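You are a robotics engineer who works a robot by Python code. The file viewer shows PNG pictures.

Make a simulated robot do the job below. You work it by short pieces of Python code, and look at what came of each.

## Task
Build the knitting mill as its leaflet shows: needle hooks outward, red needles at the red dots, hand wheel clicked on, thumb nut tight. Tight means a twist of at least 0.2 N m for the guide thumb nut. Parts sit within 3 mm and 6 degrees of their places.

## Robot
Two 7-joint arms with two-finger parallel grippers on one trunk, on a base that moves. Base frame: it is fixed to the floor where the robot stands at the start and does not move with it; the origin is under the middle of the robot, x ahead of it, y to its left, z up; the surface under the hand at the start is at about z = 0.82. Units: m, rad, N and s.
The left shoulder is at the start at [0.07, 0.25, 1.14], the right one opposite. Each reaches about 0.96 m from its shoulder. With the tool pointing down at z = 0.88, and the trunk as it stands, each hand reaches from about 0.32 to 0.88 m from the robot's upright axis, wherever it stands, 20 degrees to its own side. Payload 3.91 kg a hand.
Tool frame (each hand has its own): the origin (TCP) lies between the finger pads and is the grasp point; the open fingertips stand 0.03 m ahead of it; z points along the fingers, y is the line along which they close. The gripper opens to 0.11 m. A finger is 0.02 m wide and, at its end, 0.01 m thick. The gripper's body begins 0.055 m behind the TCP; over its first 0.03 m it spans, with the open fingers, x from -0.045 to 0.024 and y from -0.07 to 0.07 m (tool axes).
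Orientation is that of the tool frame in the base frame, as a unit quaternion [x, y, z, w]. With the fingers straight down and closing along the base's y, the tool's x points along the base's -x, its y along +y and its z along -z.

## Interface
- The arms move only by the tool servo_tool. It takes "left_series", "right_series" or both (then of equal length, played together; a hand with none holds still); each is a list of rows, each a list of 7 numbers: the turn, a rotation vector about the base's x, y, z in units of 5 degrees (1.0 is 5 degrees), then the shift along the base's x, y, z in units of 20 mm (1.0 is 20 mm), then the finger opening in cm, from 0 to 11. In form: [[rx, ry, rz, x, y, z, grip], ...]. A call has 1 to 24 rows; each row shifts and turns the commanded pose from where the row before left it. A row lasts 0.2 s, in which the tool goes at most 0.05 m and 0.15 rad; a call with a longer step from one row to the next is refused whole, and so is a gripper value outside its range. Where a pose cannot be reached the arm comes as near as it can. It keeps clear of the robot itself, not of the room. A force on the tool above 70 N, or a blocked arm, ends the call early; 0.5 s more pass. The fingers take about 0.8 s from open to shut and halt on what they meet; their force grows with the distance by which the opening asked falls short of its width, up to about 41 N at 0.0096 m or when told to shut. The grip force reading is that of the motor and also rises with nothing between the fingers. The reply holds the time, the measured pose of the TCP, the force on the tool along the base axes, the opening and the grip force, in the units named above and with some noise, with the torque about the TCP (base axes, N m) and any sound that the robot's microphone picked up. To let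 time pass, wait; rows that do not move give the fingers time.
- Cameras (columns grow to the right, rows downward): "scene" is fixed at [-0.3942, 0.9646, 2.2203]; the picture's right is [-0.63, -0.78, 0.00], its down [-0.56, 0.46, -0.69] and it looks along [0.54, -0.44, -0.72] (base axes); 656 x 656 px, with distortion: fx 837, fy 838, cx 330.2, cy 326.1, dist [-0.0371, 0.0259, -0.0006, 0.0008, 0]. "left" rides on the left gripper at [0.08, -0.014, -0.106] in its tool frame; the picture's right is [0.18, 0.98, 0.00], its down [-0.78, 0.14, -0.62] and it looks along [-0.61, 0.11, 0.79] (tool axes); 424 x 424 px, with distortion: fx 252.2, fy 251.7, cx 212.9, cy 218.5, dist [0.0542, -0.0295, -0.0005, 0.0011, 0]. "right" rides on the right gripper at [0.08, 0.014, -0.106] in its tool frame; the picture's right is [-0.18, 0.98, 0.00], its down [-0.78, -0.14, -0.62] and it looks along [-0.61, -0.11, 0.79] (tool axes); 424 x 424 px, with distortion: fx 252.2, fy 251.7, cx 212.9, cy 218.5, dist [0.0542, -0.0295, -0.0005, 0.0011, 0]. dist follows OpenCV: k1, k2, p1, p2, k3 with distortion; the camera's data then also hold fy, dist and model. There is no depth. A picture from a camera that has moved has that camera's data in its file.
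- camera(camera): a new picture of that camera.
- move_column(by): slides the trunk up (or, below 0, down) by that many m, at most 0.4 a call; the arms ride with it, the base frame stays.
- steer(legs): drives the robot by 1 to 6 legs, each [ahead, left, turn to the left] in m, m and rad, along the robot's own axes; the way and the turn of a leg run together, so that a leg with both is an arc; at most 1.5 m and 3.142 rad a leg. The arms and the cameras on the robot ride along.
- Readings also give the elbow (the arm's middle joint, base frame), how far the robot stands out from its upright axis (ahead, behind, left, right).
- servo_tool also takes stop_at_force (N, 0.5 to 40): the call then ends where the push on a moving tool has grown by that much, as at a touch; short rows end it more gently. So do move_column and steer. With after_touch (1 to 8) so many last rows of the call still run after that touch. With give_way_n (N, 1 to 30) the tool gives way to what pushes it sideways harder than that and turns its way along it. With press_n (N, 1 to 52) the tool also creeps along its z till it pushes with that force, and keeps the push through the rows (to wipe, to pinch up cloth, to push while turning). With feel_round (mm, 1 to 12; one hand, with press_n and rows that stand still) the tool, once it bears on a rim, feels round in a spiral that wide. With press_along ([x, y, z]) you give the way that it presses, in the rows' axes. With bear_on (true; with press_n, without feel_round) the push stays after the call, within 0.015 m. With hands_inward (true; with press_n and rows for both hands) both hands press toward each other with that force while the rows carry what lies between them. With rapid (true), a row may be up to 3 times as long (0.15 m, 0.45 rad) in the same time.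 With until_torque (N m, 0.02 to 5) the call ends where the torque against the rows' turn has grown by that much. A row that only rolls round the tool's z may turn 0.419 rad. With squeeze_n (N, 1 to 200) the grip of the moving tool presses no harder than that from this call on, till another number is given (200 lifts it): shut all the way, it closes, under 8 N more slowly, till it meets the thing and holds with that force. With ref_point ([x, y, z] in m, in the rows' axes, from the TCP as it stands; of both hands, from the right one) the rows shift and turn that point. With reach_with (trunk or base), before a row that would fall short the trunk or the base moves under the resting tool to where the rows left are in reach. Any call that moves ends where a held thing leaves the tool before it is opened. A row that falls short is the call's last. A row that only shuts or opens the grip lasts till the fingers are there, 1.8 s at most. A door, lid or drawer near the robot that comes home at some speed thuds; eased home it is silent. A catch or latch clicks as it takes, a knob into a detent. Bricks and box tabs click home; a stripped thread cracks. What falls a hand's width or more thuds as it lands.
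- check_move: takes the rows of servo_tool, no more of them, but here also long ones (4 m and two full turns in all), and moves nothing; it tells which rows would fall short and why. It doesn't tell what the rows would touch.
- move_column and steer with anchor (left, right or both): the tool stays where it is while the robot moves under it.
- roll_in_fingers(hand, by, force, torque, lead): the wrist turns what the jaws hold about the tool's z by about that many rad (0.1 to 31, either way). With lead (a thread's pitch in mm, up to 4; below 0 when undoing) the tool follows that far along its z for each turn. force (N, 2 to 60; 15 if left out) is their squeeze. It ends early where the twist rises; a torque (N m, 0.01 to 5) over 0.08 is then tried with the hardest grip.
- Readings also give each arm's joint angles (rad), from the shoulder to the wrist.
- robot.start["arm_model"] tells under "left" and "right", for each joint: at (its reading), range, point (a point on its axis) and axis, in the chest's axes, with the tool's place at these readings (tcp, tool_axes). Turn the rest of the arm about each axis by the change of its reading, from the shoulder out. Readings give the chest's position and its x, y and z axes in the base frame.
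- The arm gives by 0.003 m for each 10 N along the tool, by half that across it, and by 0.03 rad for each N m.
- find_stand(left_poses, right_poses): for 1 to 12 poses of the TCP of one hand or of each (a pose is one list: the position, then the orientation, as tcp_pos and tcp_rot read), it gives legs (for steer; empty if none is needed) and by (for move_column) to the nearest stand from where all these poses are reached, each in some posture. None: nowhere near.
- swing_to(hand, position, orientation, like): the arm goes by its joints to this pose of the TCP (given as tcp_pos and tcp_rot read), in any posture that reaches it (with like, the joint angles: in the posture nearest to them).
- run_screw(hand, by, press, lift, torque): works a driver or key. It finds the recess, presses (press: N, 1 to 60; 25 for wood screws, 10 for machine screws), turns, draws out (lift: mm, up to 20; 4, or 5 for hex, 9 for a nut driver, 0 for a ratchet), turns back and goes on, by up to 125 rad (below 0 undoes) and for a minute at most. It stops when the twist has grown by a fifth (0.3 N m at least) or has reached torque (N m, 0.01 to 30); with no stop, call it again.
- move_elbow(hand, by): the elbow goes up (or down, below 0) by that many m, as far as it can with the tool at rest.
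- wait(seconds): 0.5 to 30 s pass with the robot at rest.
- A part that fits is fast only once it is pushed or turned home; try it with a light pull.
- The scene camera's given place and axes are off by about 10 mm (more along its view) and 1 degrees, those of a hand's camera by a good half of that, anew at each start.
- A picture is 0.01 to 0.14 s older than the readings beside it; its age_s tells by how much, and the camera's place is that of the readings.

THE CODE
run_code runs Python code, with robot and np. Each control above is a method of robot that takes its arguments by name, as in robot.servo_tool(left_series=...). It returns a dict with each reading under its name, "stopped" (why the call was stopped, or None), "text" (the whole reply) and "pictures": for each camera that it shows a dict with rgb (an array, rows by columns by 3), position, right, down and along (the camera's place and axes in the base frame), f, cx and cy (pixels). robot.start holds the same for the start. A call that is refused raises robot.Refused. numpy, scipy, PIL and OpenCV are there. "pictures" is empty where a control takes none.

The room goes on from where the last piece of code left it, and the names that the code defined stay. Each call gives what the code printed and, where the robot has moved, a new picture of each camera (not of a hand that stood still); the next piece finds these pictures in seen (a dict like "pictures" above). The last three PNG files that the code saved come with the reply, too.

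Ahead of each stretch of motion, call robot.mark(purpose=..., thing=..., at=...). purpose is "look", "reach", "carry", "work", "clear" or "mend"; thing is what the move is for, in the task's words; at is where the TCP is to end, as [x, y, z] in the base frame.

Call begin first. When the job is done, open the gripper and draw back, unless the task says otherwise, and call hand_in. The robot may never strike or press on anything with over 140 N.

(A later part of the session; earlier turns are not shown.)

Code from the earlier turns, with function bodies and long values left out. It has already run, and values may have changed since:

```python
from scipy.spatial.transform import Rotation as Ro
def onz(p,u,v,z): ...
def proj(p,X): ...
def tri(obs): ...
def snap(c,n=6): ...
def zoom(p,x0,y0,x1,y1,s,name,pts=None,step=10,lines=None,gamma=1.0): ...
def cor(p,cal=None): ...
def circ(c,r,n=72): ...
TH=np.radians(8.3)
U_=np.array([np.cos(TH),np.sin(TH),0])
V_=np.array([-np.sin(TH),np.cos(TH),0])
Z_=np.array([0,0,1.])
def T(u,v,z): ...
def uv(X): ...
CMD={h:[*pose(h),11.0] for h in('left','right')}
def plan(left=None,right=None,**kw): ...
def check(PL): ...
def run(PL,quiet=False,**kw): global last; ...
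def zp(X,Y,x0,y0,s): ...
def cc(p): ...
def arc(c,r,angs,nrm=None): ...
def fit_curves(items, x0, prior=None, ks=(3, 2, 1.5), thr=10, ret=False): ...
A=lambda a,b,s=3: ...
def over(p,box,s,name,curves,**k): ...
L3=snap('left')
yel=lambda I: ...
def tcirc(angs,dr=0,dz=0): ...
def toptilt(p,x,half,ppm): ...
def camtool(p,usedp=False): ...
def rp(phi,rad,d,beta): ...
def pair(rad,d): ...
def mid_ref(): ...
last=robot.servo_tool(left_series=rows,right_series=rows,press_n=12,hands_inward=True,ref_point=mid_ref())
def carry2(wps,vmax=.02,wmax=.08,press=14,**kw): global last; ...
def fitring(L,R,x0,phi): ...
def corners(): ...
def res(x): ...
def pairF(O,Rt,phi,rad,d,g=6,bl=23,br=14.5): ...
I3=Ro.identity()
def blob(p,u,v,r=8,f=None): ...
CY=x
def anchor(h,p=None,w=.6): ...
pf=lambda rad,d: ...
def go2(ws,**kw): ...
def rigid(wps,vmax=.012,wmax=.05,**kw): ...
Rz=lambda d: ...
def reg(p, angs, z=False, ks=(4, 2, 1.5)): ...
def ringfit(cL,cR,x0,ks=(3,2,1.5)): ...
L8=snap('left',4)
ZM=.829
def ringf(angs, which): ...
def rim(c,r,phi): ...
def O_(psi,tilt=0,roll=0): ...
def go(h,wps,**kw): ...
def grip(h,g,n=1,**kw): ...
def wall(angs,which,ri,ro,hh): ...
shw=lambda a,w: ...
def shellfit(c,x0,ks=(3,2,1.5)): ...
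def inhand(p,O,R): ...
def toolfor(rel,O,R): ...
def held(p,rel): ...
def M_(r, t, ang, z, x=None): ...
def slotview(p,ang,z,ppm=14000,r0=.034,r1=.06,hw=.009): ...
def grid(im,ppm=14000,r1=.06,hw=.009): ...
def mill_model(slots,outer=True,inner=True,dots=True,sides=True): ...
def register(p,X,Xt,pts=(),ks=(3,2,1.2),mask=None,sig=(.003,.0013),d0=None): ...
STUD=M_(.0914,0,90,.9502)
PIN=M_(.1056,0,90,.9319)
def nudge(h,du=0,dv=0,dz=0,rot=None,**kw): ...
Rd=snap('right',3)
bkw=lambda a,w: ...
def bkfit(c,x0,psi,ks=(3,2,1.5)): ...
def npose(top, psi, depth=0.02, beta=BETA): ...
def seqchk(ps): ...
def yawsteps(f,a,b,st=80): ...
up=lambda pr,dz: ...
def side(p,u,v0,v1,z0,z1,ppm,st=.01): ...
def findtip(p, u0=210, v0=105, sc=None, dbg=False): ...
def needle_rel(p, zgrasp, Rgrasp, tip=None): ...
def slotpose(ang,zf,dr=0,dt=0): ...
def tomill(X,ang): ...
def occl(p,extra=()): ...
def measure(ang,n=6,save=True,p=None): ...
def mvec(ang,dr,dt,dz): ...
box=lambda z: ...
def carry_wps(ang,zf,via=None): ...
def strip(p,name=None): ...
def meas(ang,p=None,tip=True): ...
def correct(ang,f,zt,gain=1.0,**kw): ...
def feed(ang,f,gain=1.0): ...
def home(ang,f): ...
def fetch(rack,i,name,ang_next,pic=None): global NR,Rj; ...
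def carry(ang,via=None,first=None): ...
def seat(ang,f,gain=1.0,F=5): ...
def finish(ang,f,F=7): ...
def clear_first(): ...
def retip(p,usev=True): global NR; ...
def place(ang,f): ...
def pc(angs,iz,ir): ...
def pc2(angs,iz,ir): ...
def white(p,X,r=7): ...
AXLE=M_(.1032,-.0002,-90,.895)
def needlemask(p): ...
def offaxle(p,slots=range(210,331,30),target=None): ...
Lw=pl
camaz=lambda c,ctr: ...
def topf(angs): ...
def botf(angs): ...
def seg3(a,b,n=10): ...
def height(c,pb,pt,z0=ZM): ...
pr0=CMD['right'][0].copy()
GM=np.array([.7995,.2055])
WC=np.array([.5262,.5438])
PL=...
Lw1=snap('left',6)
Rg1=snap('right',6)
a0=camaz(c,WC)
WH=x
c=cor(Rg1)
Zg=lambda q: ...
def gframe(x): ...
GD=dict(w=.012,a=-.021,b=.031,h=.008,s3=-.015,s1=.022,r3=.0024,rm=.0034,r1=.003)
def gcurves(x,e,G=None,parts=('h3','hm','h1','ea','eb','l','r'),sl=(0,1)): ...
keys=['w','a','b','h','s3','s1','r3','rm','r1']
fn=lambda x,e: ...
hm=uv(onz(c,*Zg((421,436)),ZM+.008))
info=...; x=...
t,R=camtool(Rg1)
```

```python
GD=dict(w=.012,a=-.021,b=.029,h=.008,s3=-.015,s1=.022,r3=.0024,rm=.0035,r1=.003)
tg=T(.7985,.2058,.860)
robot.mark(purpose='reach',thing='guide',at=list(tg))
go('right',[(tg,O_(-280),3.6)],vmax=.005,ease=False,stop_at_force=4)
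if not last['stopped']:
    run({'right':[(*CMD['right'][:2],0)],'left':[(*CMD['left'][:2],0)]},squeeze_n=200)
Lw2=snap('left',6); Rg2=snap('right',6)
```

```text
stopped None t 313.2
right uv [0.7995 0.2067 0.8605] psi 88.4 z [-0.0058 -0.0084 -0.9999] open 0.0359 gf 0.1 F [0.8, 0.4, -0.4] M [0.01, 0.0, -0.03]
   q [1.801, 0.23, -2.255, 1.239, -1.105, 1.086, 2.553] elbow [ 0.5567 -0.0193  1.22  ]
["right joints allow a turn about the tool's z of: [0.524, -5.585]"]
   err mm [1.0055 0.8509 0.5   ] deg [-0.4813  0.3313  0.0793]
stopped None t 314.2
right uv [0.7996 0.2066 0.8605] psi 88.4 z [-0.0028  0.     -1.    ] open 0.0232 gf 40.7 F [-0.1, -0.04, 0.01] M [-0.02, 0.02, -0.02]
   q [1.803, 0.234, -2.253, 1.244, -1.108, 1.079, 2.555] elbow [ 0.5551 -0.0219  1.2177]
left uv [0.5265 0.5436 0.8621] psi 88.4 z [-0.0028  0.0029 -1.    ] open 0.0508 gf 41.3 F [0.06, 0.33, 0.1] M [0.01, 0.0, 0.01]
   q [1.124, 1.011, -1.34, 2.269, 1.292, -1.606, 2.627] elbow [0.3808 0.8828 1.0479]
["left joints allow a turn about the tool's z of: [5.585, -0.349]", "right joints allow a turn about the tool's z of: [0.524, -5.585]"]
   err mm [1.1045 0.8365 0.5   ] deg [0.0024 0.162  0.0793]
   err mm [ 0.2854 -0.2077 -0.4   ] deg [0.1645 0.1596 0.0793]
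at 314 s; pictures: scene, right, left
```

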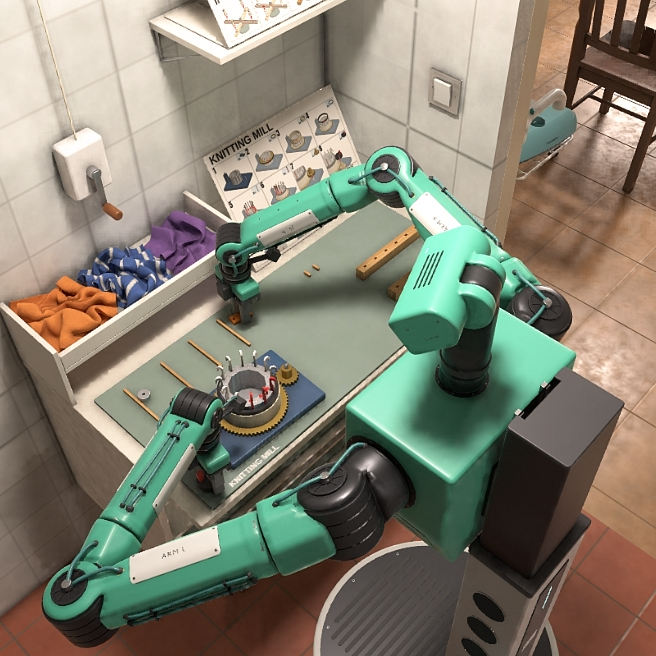

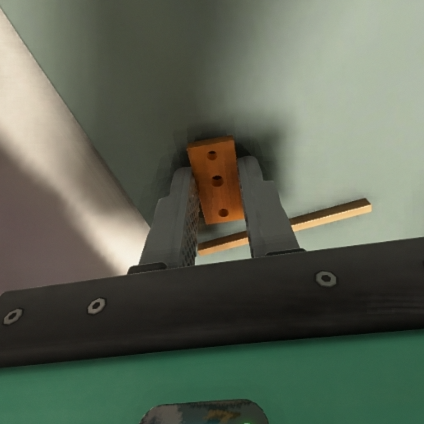

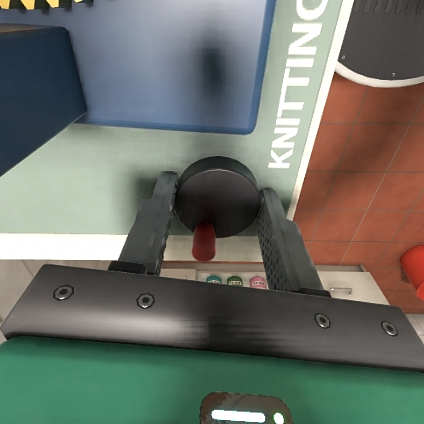

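```python
c=cor(Rg2)
fn=lambda x,e:np.vstack(gcurves([x[0],x[1],ZM,x[2],0,0],e,parts=('h3','hm','h1','ea','eb','l','r','ba')))
hm=uv(onz(c,217.5,181,ZM+.008))
x,info=fit_curves([(c,fn)],[hm[0],hm[1],np.radians(80)],ks=(2,1.5,1),thr=4); print(x[:2],np.degrees(x[2]),info)
fn2=lambda x,e:np.vstack(gcurves([x[0],x[1],x[3],x[2],0,0],e,parts=('h3','hm','h1','ea','eb','l','r','ba')))
print('free z',fit_curves([(c,fn2)],[*x,ZM],ks=(1.5,1),thr=4))
RELG=inhand(Rg2,*gframe([x[0],x[1],ZM,x[2],0,0])); print(RELG[0],RELG[1].as_matrix())
over(c,(165,125,275,235),8,'/tmp/b.png',gcurves([x[0],x[1],ZM,x[2],0,0],0,parts=('h3','hm','h1','ea','eb','l','r','ba')),gamma=.8)
c=cor(Lw2); a0=camaz(c,WC)
def wtop(x,e): return arc(T(x[0],x[1],ZM+.015),.026,np.r_[A(a0+110,a0+140,6),A(a0+190,a0+250,6)]+e)
def wbot(x,e): return arc(T(x[0],x[1],ZM+.001),.026,A(a0-55,a0+55,6)+e)
x,info=fit_curves([(c,wtop),(c,wbot)],WH[:2],ks=(3,2,1.2),thr=5); print(x,info)
over(c,(140,140,300,280),6,'/tmp/a.png',[circ(T(x[0],x[1],ZM+.015),.026),circ(T(x[0],x[1],ZM+.001),.026)],gamma=.6)
RELW=inhand(Lw2,T(x[0],x[1],ZM),I3); print(RELW[0])
# knob: top centre from this picture and the earlier one
K,e=tri([(cor(Lw),*zp(500,618,110,40,10)),(cor(Lw1),*zp(375,668,140,140,6))]); print(uv(K),e)
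K1=uv(onz(cor(Lw1),*zp(375,668,140,140,6),K[2])); print(K1, np.degrees(np.arctan2(K1[1]-WH[1],K1[0]-WH[0])),np.hypot(K1[1]-WH[1],K1[0]-WH[0]))
```

```text
[0.7987 0.2057] 80.17249670288344 [(82, 0.17)]
free z (array([0.7987, 0.2056, 1.3994, 0.8291]), [(82, 0.16)])
[0.001  0.0001 0.0318] [[-1.      0.0012 -0.002 ]
 [ 0.0012  1.      0.0004]
 [ 0.002   0.0004 -1.    ]]
[0.5268 0.5432] [(16, 0.45), (19, 0.12)]
[-0.0009  0.0002  0.034 ]
[0.534  0.5582 0.8664] [0.00065770023469461, 0.0006577002346946517]
[0.5347 0.5582 0.8664] 63.94764998101905 0.017838970007184617
at 314 s; pictures: b.png, a.png
```

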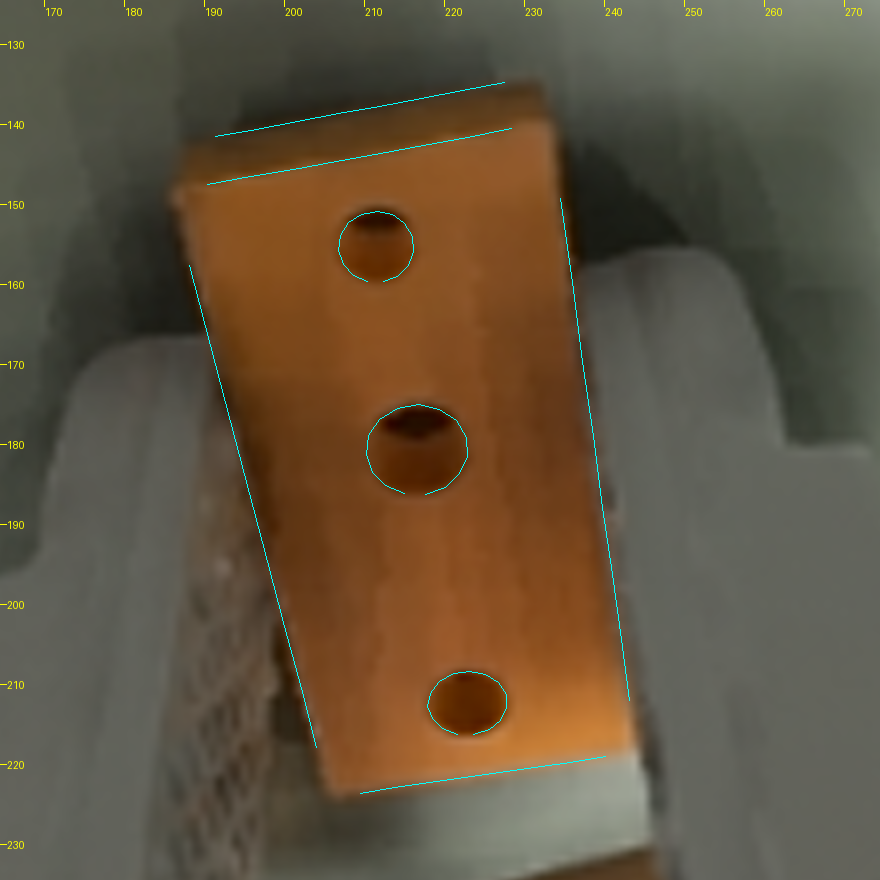

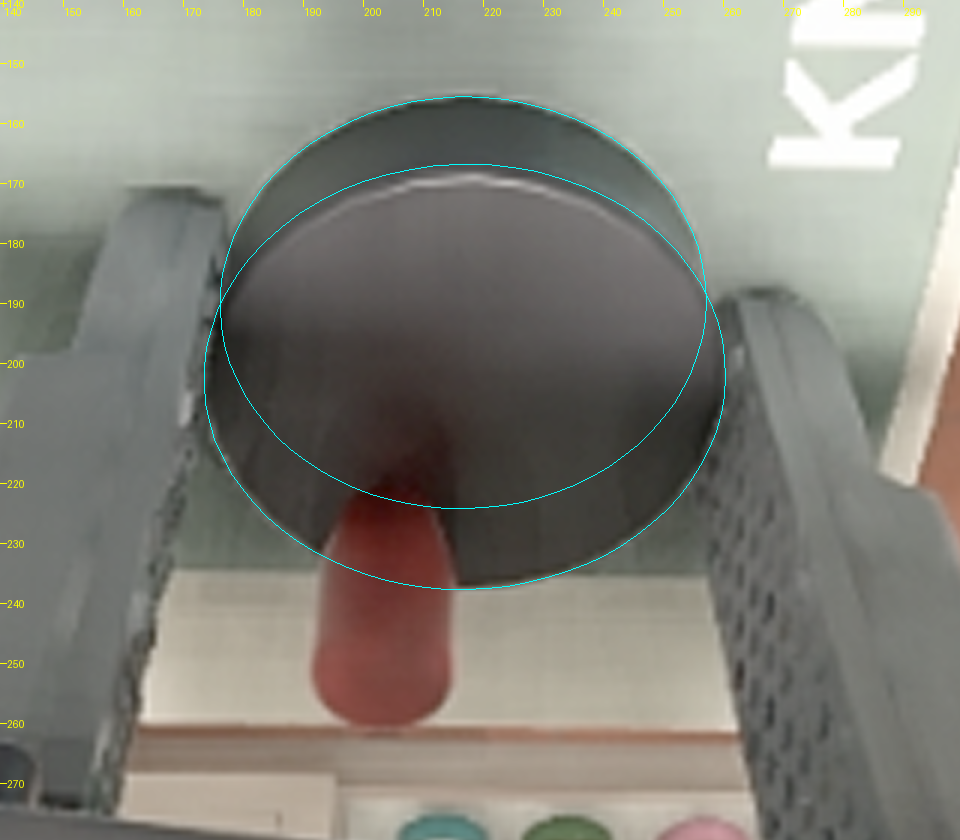

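```python
pw0=CMD['left'][0].copy()
tW,RW=toolfor(RELW,AXLE+.007*Z_,Rz(-156))
print(uv(tW),RW.as_matrix())
wps=[(pw0+T(-.002,0,.05),None,None),(T(.505,.51,.975),O_(65),None),(T(.485,.39,1.005),O_(0),None),(T(.55,.275,1.0),O_(-65),None),(tW+T(-.002,-.004,.03),RW,None),(tW,RW,None)]
PL=plan(left=wps,wmax=.145,vmax=.035); print(len(PL['left']),check(PL))
for p_,r_,g in PL['left']:
    O=p_+r_.apply(RELW[0]); print(np.round(uv(O),3),round(float(np.hypot(*(uv(O)[:2]-CY[:2]))),3),end=' | ')
```

```text
[0.5843 0.2741 0.936 ] [[-0.3818  0.9243  0.0045]
 [ 0.9242  0.3818 -0.0038]
 [-0.0052  0.0027 -1.    ]]
24 every row is in reach
[0.526 0.545 0.847] 0.18 | [0.524 0.545 0.88 ] 0.181 | [0.517 0.535 0.911] 0.175 | [0.507 0.516 0.937] 0.163 | [0.502 0.5   0.946] 0.152 | [0.498 0.485 0.953] 0.142 | [0.495 0.47  0.958] 0.134 | [0.492 0.455 0.962] 0.126 | [0.49  0.441 0.966] 0.119 | [0.488 0.426 0.968] 0.114 | [0.487 0.411 0.97 ] 0.11 | [0.486 0.397 0.971] 0.106 | [0.486 0.382 0.971] 0.104 | [0.489 0.366 0.971] 0.102 | [0.494 0.349 0.971] 0.101 | [0.5   0.332 0.97 ] 0.1 | [0.509 0.315 0.97 ] 0.102 | [0.519 0.3   0.969] 0.104 | [0.53  0.288 0.968] 0.107 | [0.542 0.278 0.967] 0.109 | [0.558 0.272 0.962] 0.109 | [0.581 0.269 0.938] 0.107 | [0.585 0.271 0.914] 0.105 | [0.585 0.273 0.902] 0.103 |
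at 314 s; pictures: scene
```

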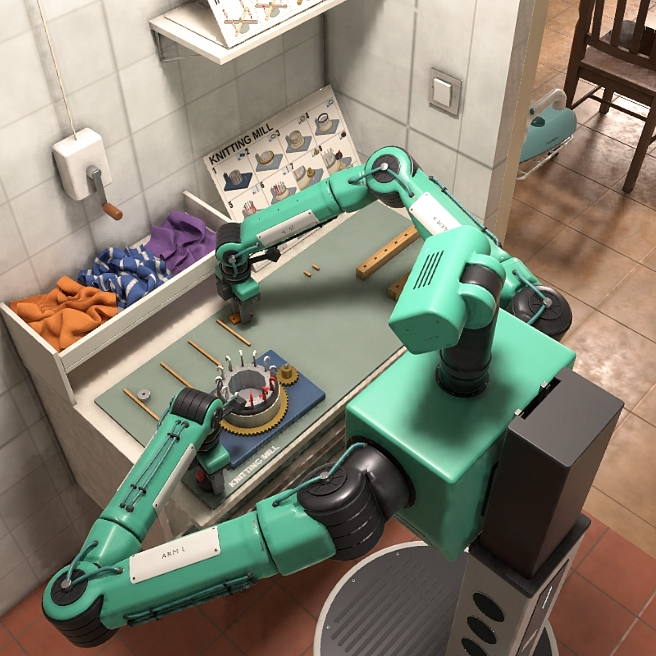

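```python
robot.mark(purpose='carry',thing='hand wheel',at=list(tW))
run(PL)
Lw3=snap('left',6); REL=RELW
d,XX=offaxle(Lw3)
c=cc(Lw3); xh=held(Lw3,RELW)
over(c,(0,0,424,300),2.3,'/tmp/a.png',[circ(T(*xh[:3])+.015*Z_,.026),circ(T(*xh[:3])+.001*Z_,.026),circ(AXLE,.004),circ(AXLE-.036*Z_,.0245)],gamma=.8,pts=proj(c,XX[0]),step=20)
```

```text
stopped None t 320.1
left uv [0.5844 0.2747 0.9371] psi -67.4 z [ 0.0089 -0.0011 -1.    ] open 0.0508 gf 41.1 F [0.3, -1.3, -1.0] M [0.03, 0.03, 0.02]
   q [1.463, 0.276, -1.494, 1.854, 1.471, -1.639, 0.248] elbow [0.5575 0.6436 1.1044]
["left joints allow a turn about the tool's z of: [3.142, -2.793]"]
   err mm [0.041  0.6229 1.1441] deg [ 0.1503 -0.2489  0.1457]
('reg n=47/71 med 0.11', array([-1.1,  0.7,  0.1]), array([ 0.04, -0.04,  0.2 ]))
offset mm [ 0.56 -0.49  7.24] tilt [-0.18 -0.3 ]
at 320 s; pictures: scene, left, a.png
```

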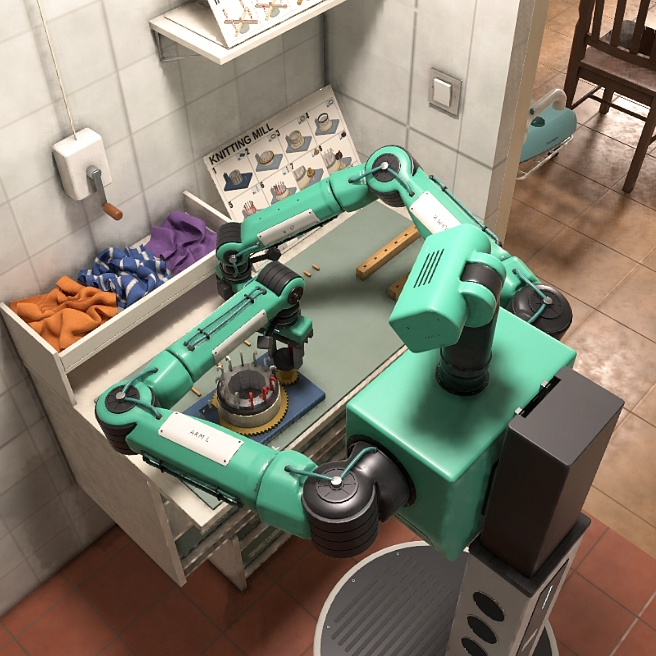

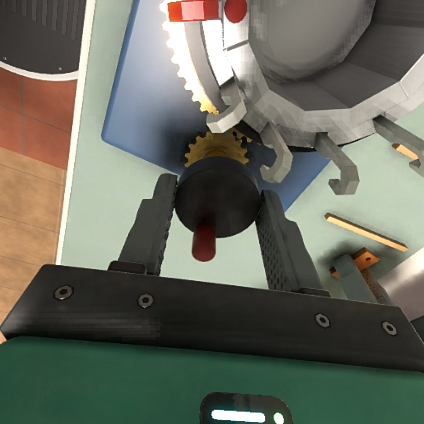

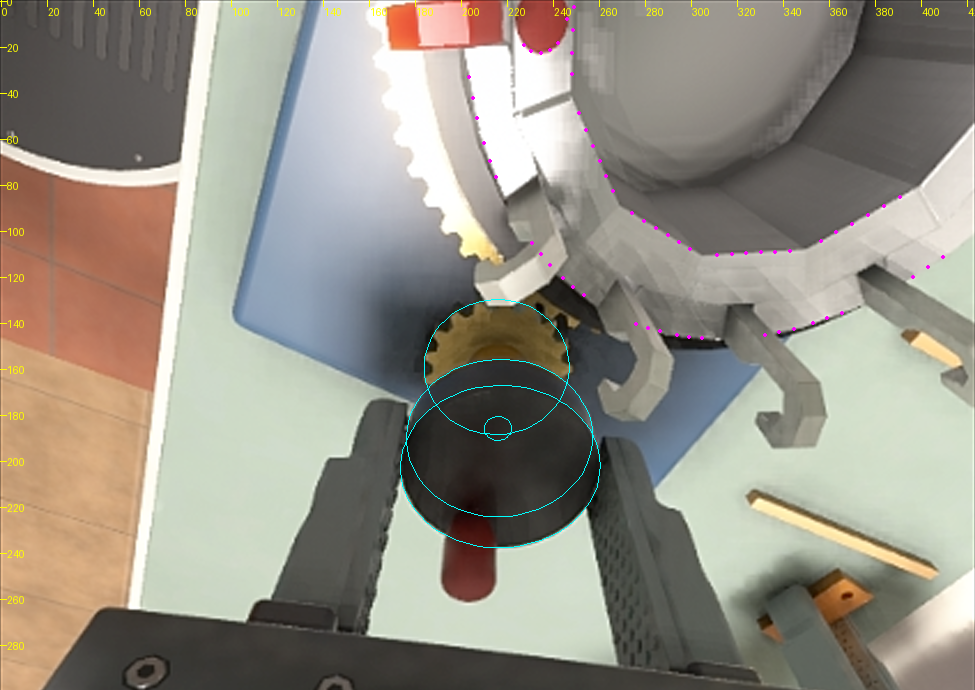

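```python
p0=CMD['left'][0].copy()
robot.mark(purpose='carry',thing='hand wheel',at=list(p0+T(-.0004,.0004,-.018)))
go('left',[(p0+T(-.0004,.0004,-.003),None,None),(p0+T(-.0004,.0004,-.021),None,None)],vmax=.003,ease=False,stop_at_force=6)
Lw4=snap('left',6); d,XX=offaxle(Lw4)
```

```text
stopped None t 322.1
left uv [0.5848 0.2753 0.9177] psi -67.6 z [ 0.0083 -0.0056 -0.9999] open 0.0508 gf 40.7 F [-0.5, -1.3, 5.0] M [0.07, 0.13, 0.0]
   q [1.436, 0.278, -1.515, 1.85, 1.438, -1.616, 0.243] elbow [0.5606 0.6434 1.091 ]
["left joints allow a turn about the tool's z of: [3.142, -2.793]", 'heard: snap']
   err mm [0.8245 0.7733 2.7441] deg [-0.1036 -0.2172 -0.0139]
('reg n=25/71 med 0.08', array([-0.1, -0.1, -0.6]), array([ 0.  , -0.02,  0.03]))
offset mm [  0.71  -0.16 -10.97] tilt [-0.3  -0.32]
at 322 s; pictures: scene, left
```

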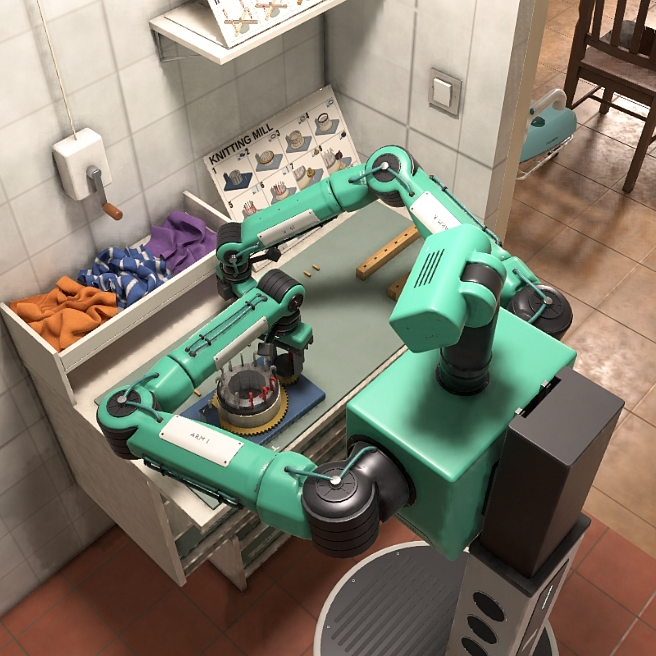

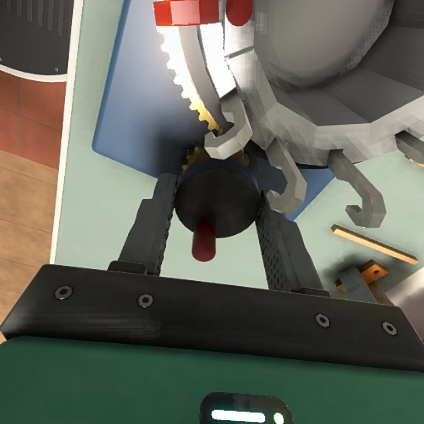

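```python
robot.mark(purpose='work',thing='hand wheel',at=list(CMD['left'][0]))
p1=CMD['left'][0].copy(); R1=CMD['left'][1]
run({'left':[(p1+T(0,0,-.0015),R1,0),(p1+T(0,0,-.003),R1,0),(p1+T(0,0,-.003),R1,0)]})
run({'left':[(p1+T(0,0,.0005),R1,0),(p1+T(0,0,.0028),R1,0),(p1+T(0,0,.0040),R1,0),(p1+T(0,0,.0040),R1,0),(p1+T(0,0,.0040),R1,0)]})
Lw5=snap('left',6); d,XX=offaxle(Lw5)
```

```text
stopped None t 322.8
left uv [0.5854 0.2738 0.9162] psi -67.6 z [ 0.0072 -0.0072 -0.9999] open 0.0508 gf 40.7 F [-2.7, 0.2, 9.1] M [0.04, 0.02, 0.02]
   q [1.433, 0.276, -1.515, 1.845, 1.44, -1.616, 0.239] elbow [0.5559 0.6453 1.0943]
["left joints allow a turn about the tool's z of: [3.142, -2.793]"]
   err mm [ 1.414  -0.7276  4.2441] deg [-0.1988 -0.1535 -0.0142]
stopped None t 323.9
left uv [0.5853 0.2737 0.9162] psi -67.6 z [ 0.0066 -0.0044 -1.    ] open 0.0508 gf 41.1 F [-3.36, -0.99, -7.22] M [-0.03, -0.19, 0.0]
   q [1.452, 0.278, -1.525, 1.85, 1.456, -1.607, 0.244] elbow [0.5579 0.6471 1.0943]
["left joints allow a turn about the tool's z of: [3.142, -2.793]"]
   err mm [ 1.3995 -0.8265 -2.7559] deg [-0.0399 -0.1219 -0.0139]
('reg n=17/71 med 0.12', array([-0. ,  0.7,  0.4]), array([ 0.02, -0.01,  0.01]))
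offset mm [  0.48  -0.5  -12.16] tilt [-0.26 -0.02]
at 324 s; pictures: scene
```

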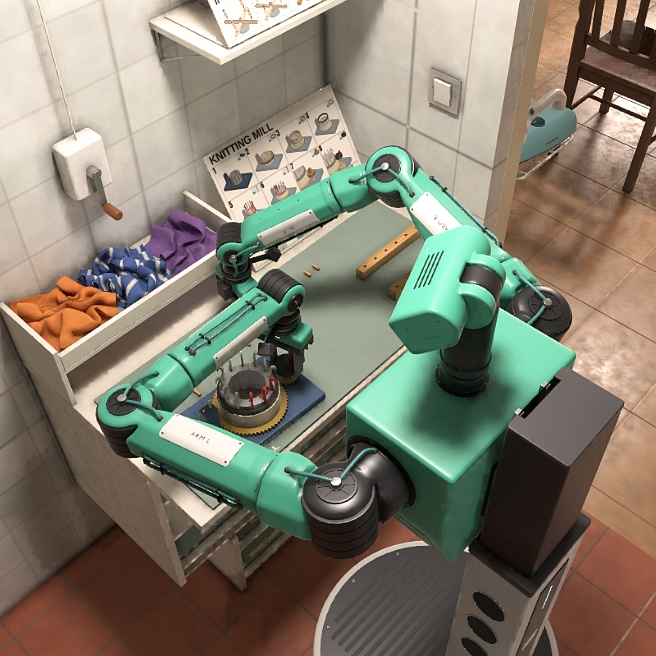

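```python
c=cor(L3); q=proj(c,T(.781,.502,.836))[0]; print(q,uv(c['position']))
x0,y0=int(q[0]-40),int(q[1]-40); zoom(c,x0,y0,x0+80,y0+80,11,'/tmp/a.png'); print(x0,y0)
for nm in('L8','Rd','Rh','L1','Lb','Lw'):
    c=cor(globals()[nm]); print(nm,proj(c,STUD)[0],uv(c['position']))
c=cor(L8); q=proj(c,STUD-.015*Z_)[0]; x0,y0=int(q[0]-50),int(q[1]-50); zoom(c,x0,y0,x0+100,y0+100,9,'/tmp/b.png',pts=proj(c,np.array([STUD,PIN]))); print(x0,y0)
c=cor(Rd); q=proj(c,STUD-.015*Z_)[0]; x0,y0=int(q[0]-50),int(q[1]-50); zoom(c,x0,y0,x0+100,y0+100,9,'/tmp/c.png',pts=proj(c,np.array([STUD,PIN]))); print(x0,y0)
```

```text
[186.4315 238.5386] [0.7868 0.4187 1.0288]
146 198
L8 [387.3838 180.5376] [0.6392 0.3833 1.0703]
Rd [208.3389  44.4477] [0.5925 0.4732 1.0488]
Rh [214.6128  56.7615] [0.5888 0.4744 1.0497]
L1 [ 71.2451 150.8544] [0.4641 0.5905 1.196 ]
Lb [188.1887 235.3029] [0.5417 0.7279 1.0594]
Lw [189.2741 235.5846] [0.5413 0.7269 1.0586]
317 126
158 -8
at 324 s; pictures: a.png, b.png, c.png
```

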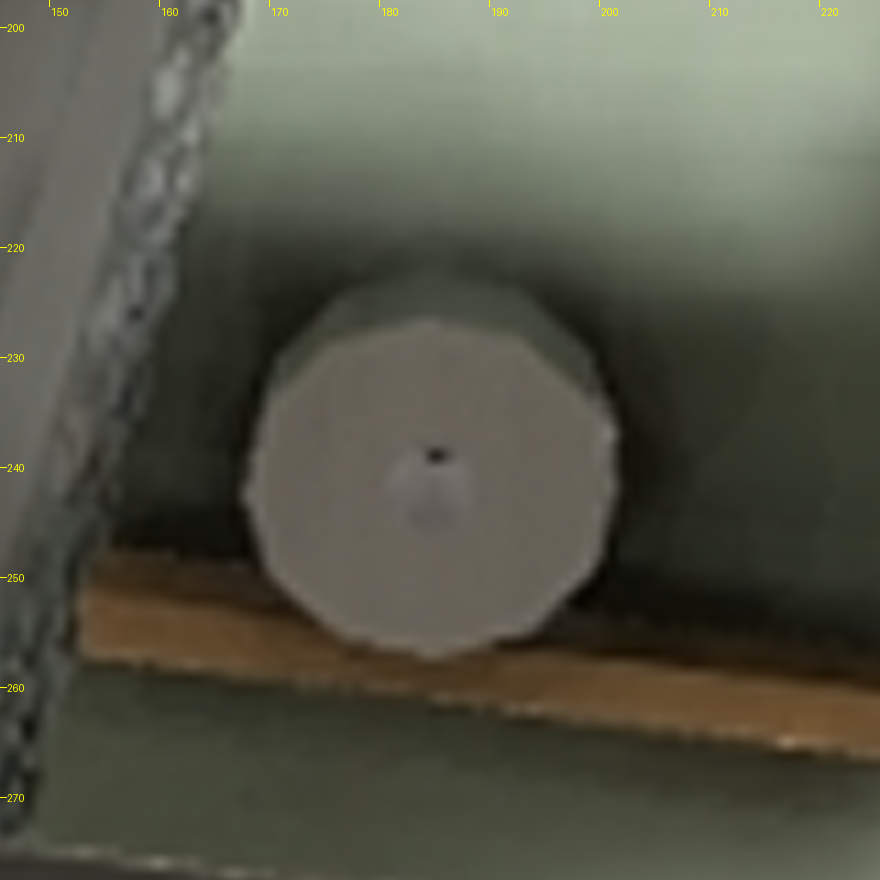

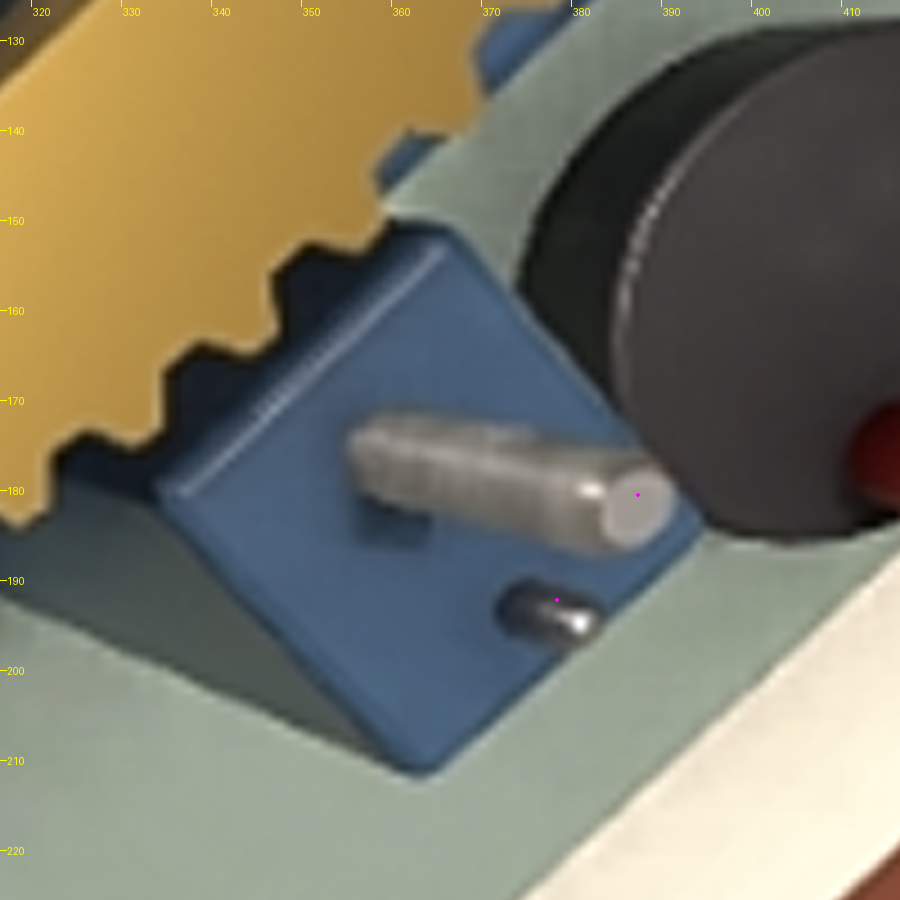

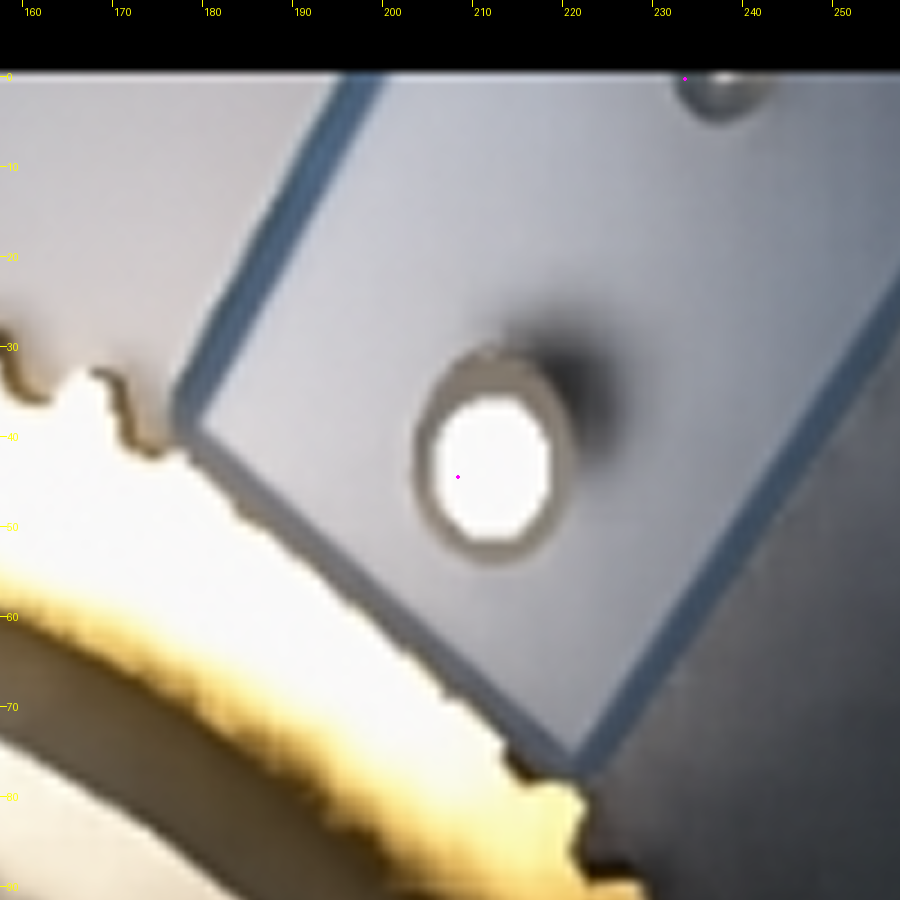

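```python
c=cor(L3)
def ngon(x,e,z,which=range(12),n=3):
    a=x[3]+np.radians(30*np.arange(13))+TH; V=np.c_[np.cos(a),np.sin(a),0*a]*x[2]+T(x[0],x[1],z)
    s=np.linspace(.25,.75,n)+e
    return np.vstack([V[i%12]+(V[i%12+1]-V[i%12])*s[:,None] for i in which])
for q in((243,490),(618,430),(430,320),(438,658),(430,492)): print(uv(onz(c,*zp(*q,146,198,11),ZM+.012)))
for hh in(.010,.012,.014):
    ct=uv(onz(c,*zp(430,490,146,198,11),ZM+hh))
    x,info=fit_curves([(c,lambda x,e:ngon(x,e,ZM+hh))],[ct[0],ct[1],.013,0],ks=(2,1.2),thr=3); print(hh,x[:3],np.degrees(x[3]),info)
    if hh==.012: NX=x
over(c,(146,198,226,278),11,'/tmp/a.png',[ngon(NX,0,ZM+.012),ngon(NX,0,ZM)],gamma=.6)
c=cor(Lw); q=proj(c,T(.781,.502,.836))[0]; x0,y0=int(q[0]-25),int(q[1]-25)
over(c,(x0,y0,x0+50,y0+50),16,'/tmp/b.png',[ngon(NX,0,ZM+.012),ngon(NX,0,ZM)])
```

```text
[0.7956 0.5051 0.841 ]
[0.7693 0.4964 0.841 ]
[0.784  0.4899 0.841 ]
[0.7796 0.5166 0.841 ]
[0.7821 0.5033 0.841 ]
0.01 [0.782  0.5041 0.014 ] 10.604739997680388 [(36, 0.07)]
0.012 [0.782  0.5032 0.0138] 10.58604581352948 [(36, 0.07)]
0.014 [0.7821 0.5023 0.0137] 10.591571316771637 [(36, 0.07)]
at 324 s; pictures: a.png, b.png
```

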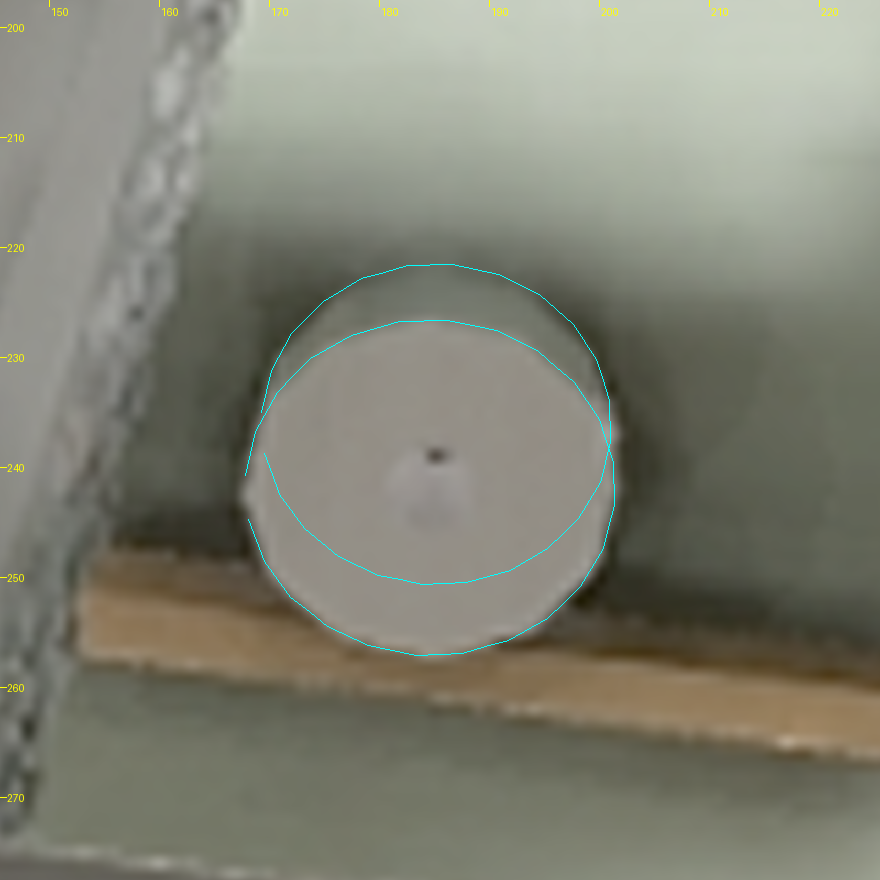

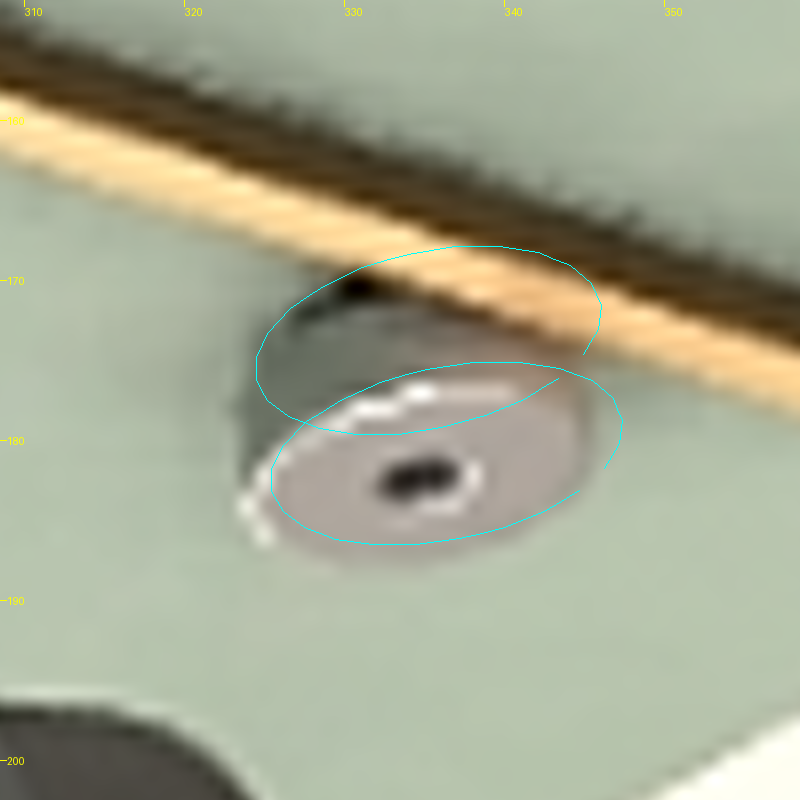

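```python
anchor('left'); p0=CMD['left'][0].copy()
NC=np.array([.7812,.5025])
robot.mark(purpose='clear',thing='hand wheel',at=list(p0+T(0,0,.1)))
grip('left',6.3,quiet=True)
PL=plan(left=[(p0+T(0,-.002,.05),None,6.3),(p0+T(.015,.005,.10),None,6),(T(.70,.39,1.025),O_(-86),5),(T(.775,.495,.965),O_(-94.4),4.2),(T(*NC,.885),O_(-94.4),4)])
print(len(PL['left']),check(PL))
for p_,r_,g in PL['left']: print(np.round(uv(p_),3),end=' ')
robot.mark(purpose='reach',thing='thumb nut',at=list(T(*NC,.885)))
run(PL)
Ln1=snap('left',6)
```

```text
13 every row is in reach
[0.585 0.272 0.939] [0.587 0.272 0.98 ] [0.602 0.279 1.017] [0.631 0.308 1.022] [0.659 0.339 1.024] [0.685 0.371 1.025] [0.71  0.404 1.024] [0.734 0.436 1.014] [0.756 0.467 0.997] [0.773 0.493 0.971] [0.779 0.5   0.93 ] [0.781 0.502 0.9  ] [0.781 0.502 0.885] stopped None t 328.5
left uv [0.7805 0.5015 0.8891] psi -86.0 z [-0.0015  0.0014 -1.    ] open 0.0396 gf 0.0 F [-0.1, 0.3, 0.4] M [0.0, -0.01, -0.02]
   q [1.422, 0.586, -1.484, 1.419, 1.445, -1.553, -0.82] elbow [0.5129 0.7581 1.0889]
["left joints allow a turn about the tool's z of: [2.094, -3.84]"]
   err mm [-0.7324 -1.0127  4.1   ] deg [0.0782 0.0838 0.0722]
at 329 s; pictures: scene, left
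```

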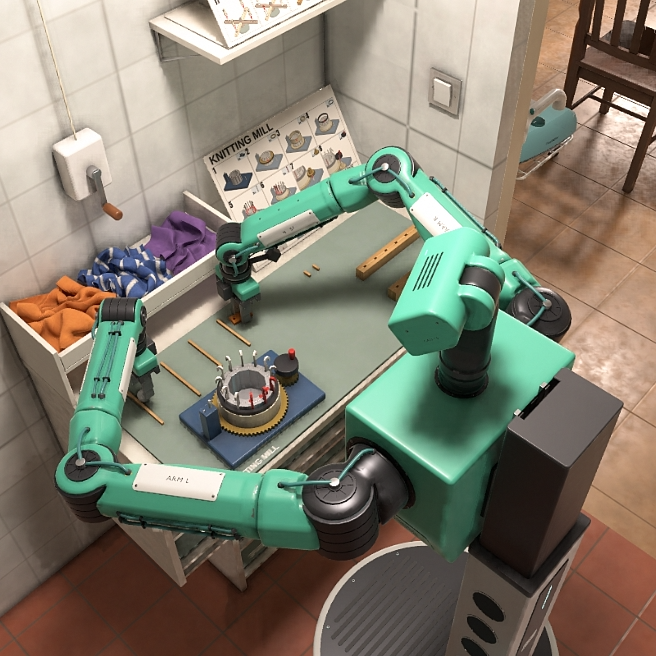

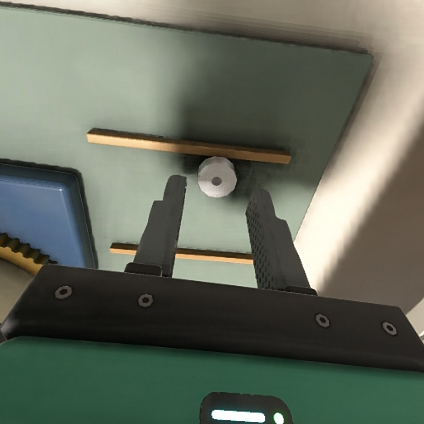

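```python
c=cor(Ln1); ct=uv(onz(c,216.5,180,ZM+.012))
hole=lambda x,e,z,r=.003:arc(T(x[0],x[1],z),r,A(0,340,20)+e*10)
x,info=fit_curves([(c,lambda x,e:ngon(x,e,ZM+.012)),(c,lambda x,e:hole(x,e,ZM+.012,x[4]))],[ct[0],ct[1],.014,np.radians(10.6),.003],ks=(2,1.2),thr=3); print(x[:3],np.degrees(x[3]),x[4],info); NX=x
over(c,(180,135,255,210),12,'/tmp/a.png',[ngon(NX,0,ZM+.012),ngon(NX,0,ZM),hole(x,0,ZM+.012,x[4])],gamma=.8)
t,R=camtool(Ln1); print(uv(t),R.inv().apply(T(x[0],x[1],ZM)-t))
for q in((200,153.5),(235,158.5)): print(uv(onz(c,*q,ZM+.006)))
```

```text
[0.7811 0.5017 0.0136] 9.715463641770887 0.003412836843416395 [(35, 0.13), (18, 0.24)]
[0.7812 0.5009 0.8874] [ 0.0009 -0.0001  0.0584]
[0.7684 0.5173 0.835 ]
[0.7919 0.5163 0.835 ]
at 329 s; pictures: a.png
```

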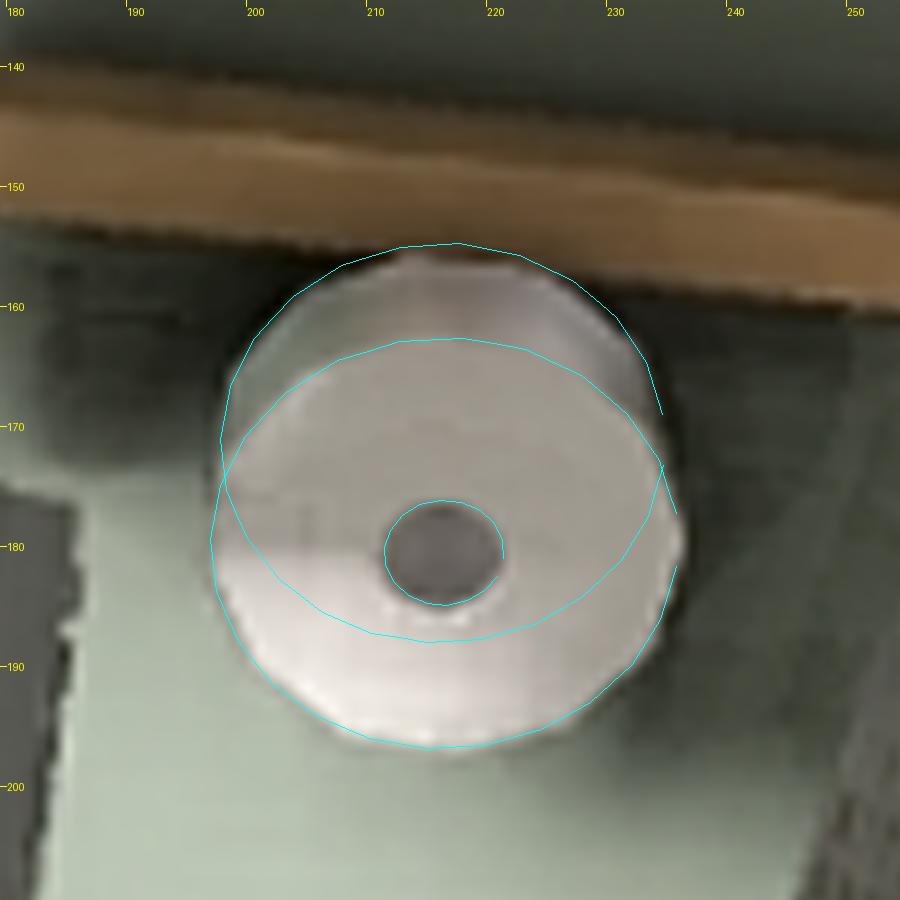

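```python
anchor('left'); p0=CMD['left'][0].copy(); CMD['left'][1]=O_(-94.4)
tg=p0+T(0,.0006,-.0265)
robot.mark(purpose='reach',thing='thumb nut',at=list(tg))
go('left',[(tg,O_(-94.8),3.8)],vmax=.005,ease=False,stop_at_force=4)
if not last['stopped']: grip('left',0)
Ln2=snap('left',6)
c=cor(Ln2); ct=uv(onz(c,216.5,200,ZM+.012))
x,info=fit_curves([(c,lambda x,e:ngon([x[0],x[1],.0138,x[2]],e,ZM+.012,which=[1,2,3,4,7,8,9,10])),(c,lambda x,e:hole(x,e,ZM+.012,.0034))],[NX[0],NX[1],np.radians(10)],ks=(3,2,1.2),thr=3); print(x[:2],np.degrees(x[2]),info)
xx=[x[0],x[1],.0138,x[2]]
over(c,(180,155,255,230),12,'/tmp/a.png',[ngon(xx,0,ZM+.012),ngon(xx,0,ZM),hole(x,0,ZM+.012,.0034)],gamma=.8)
RELN=inhand(Ln2,T(x[0],x[1],ZM),I3); print(RELN[0])
```

```text
stopped None t 330.3
left uv [0.7817 0.5046 0.8602] psi -86.5 z [-0.0042 -0.0015 -1.    ] open 0.0385 gf 0.1 F [-0.3, 0.3, 0.7] M [0.02, 0.0, 0.0]
   q [1.384, 0.585, -1.492, 1.403, 1.422, -1.52, -0.838] elbow [0.509  0.757  1.0753]
["left joints allow a turn about the tool's z of: [2.094, -3.84]"]
   err mm [ 1.268  2.55  -2.4  ] deg [-0.0884  0.2406 -0.0139]
stopped None t 331.1
left uv [0.7821 0.5045 0.8602] psi -86.4 z [-0.0056 -0.003  -1.    ] open 0.0253 gf 41.1 F [0.18, 0.0, 0.18] M [-0.02, -0.01, 0.04]
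   q [1.384, 0.583, -1.492, 1.4, 1.422, -1.52, -0.84] elbow [0.509  0.757  1.0753]
["left joints allow a turn about the tool's z of: [2.094, -3.84]"]
   err mm [ 1.6494  2.3933 -2.4   ] deg [-0.1719  0.3191  0.1482]
[0.7821 0.5006] 11.38753728536616 [(22, 0.22), (18, 0.09)]
[-0.0027  0.0008  0.0328]
at 331 s; pictures: scene, left, a.png
```

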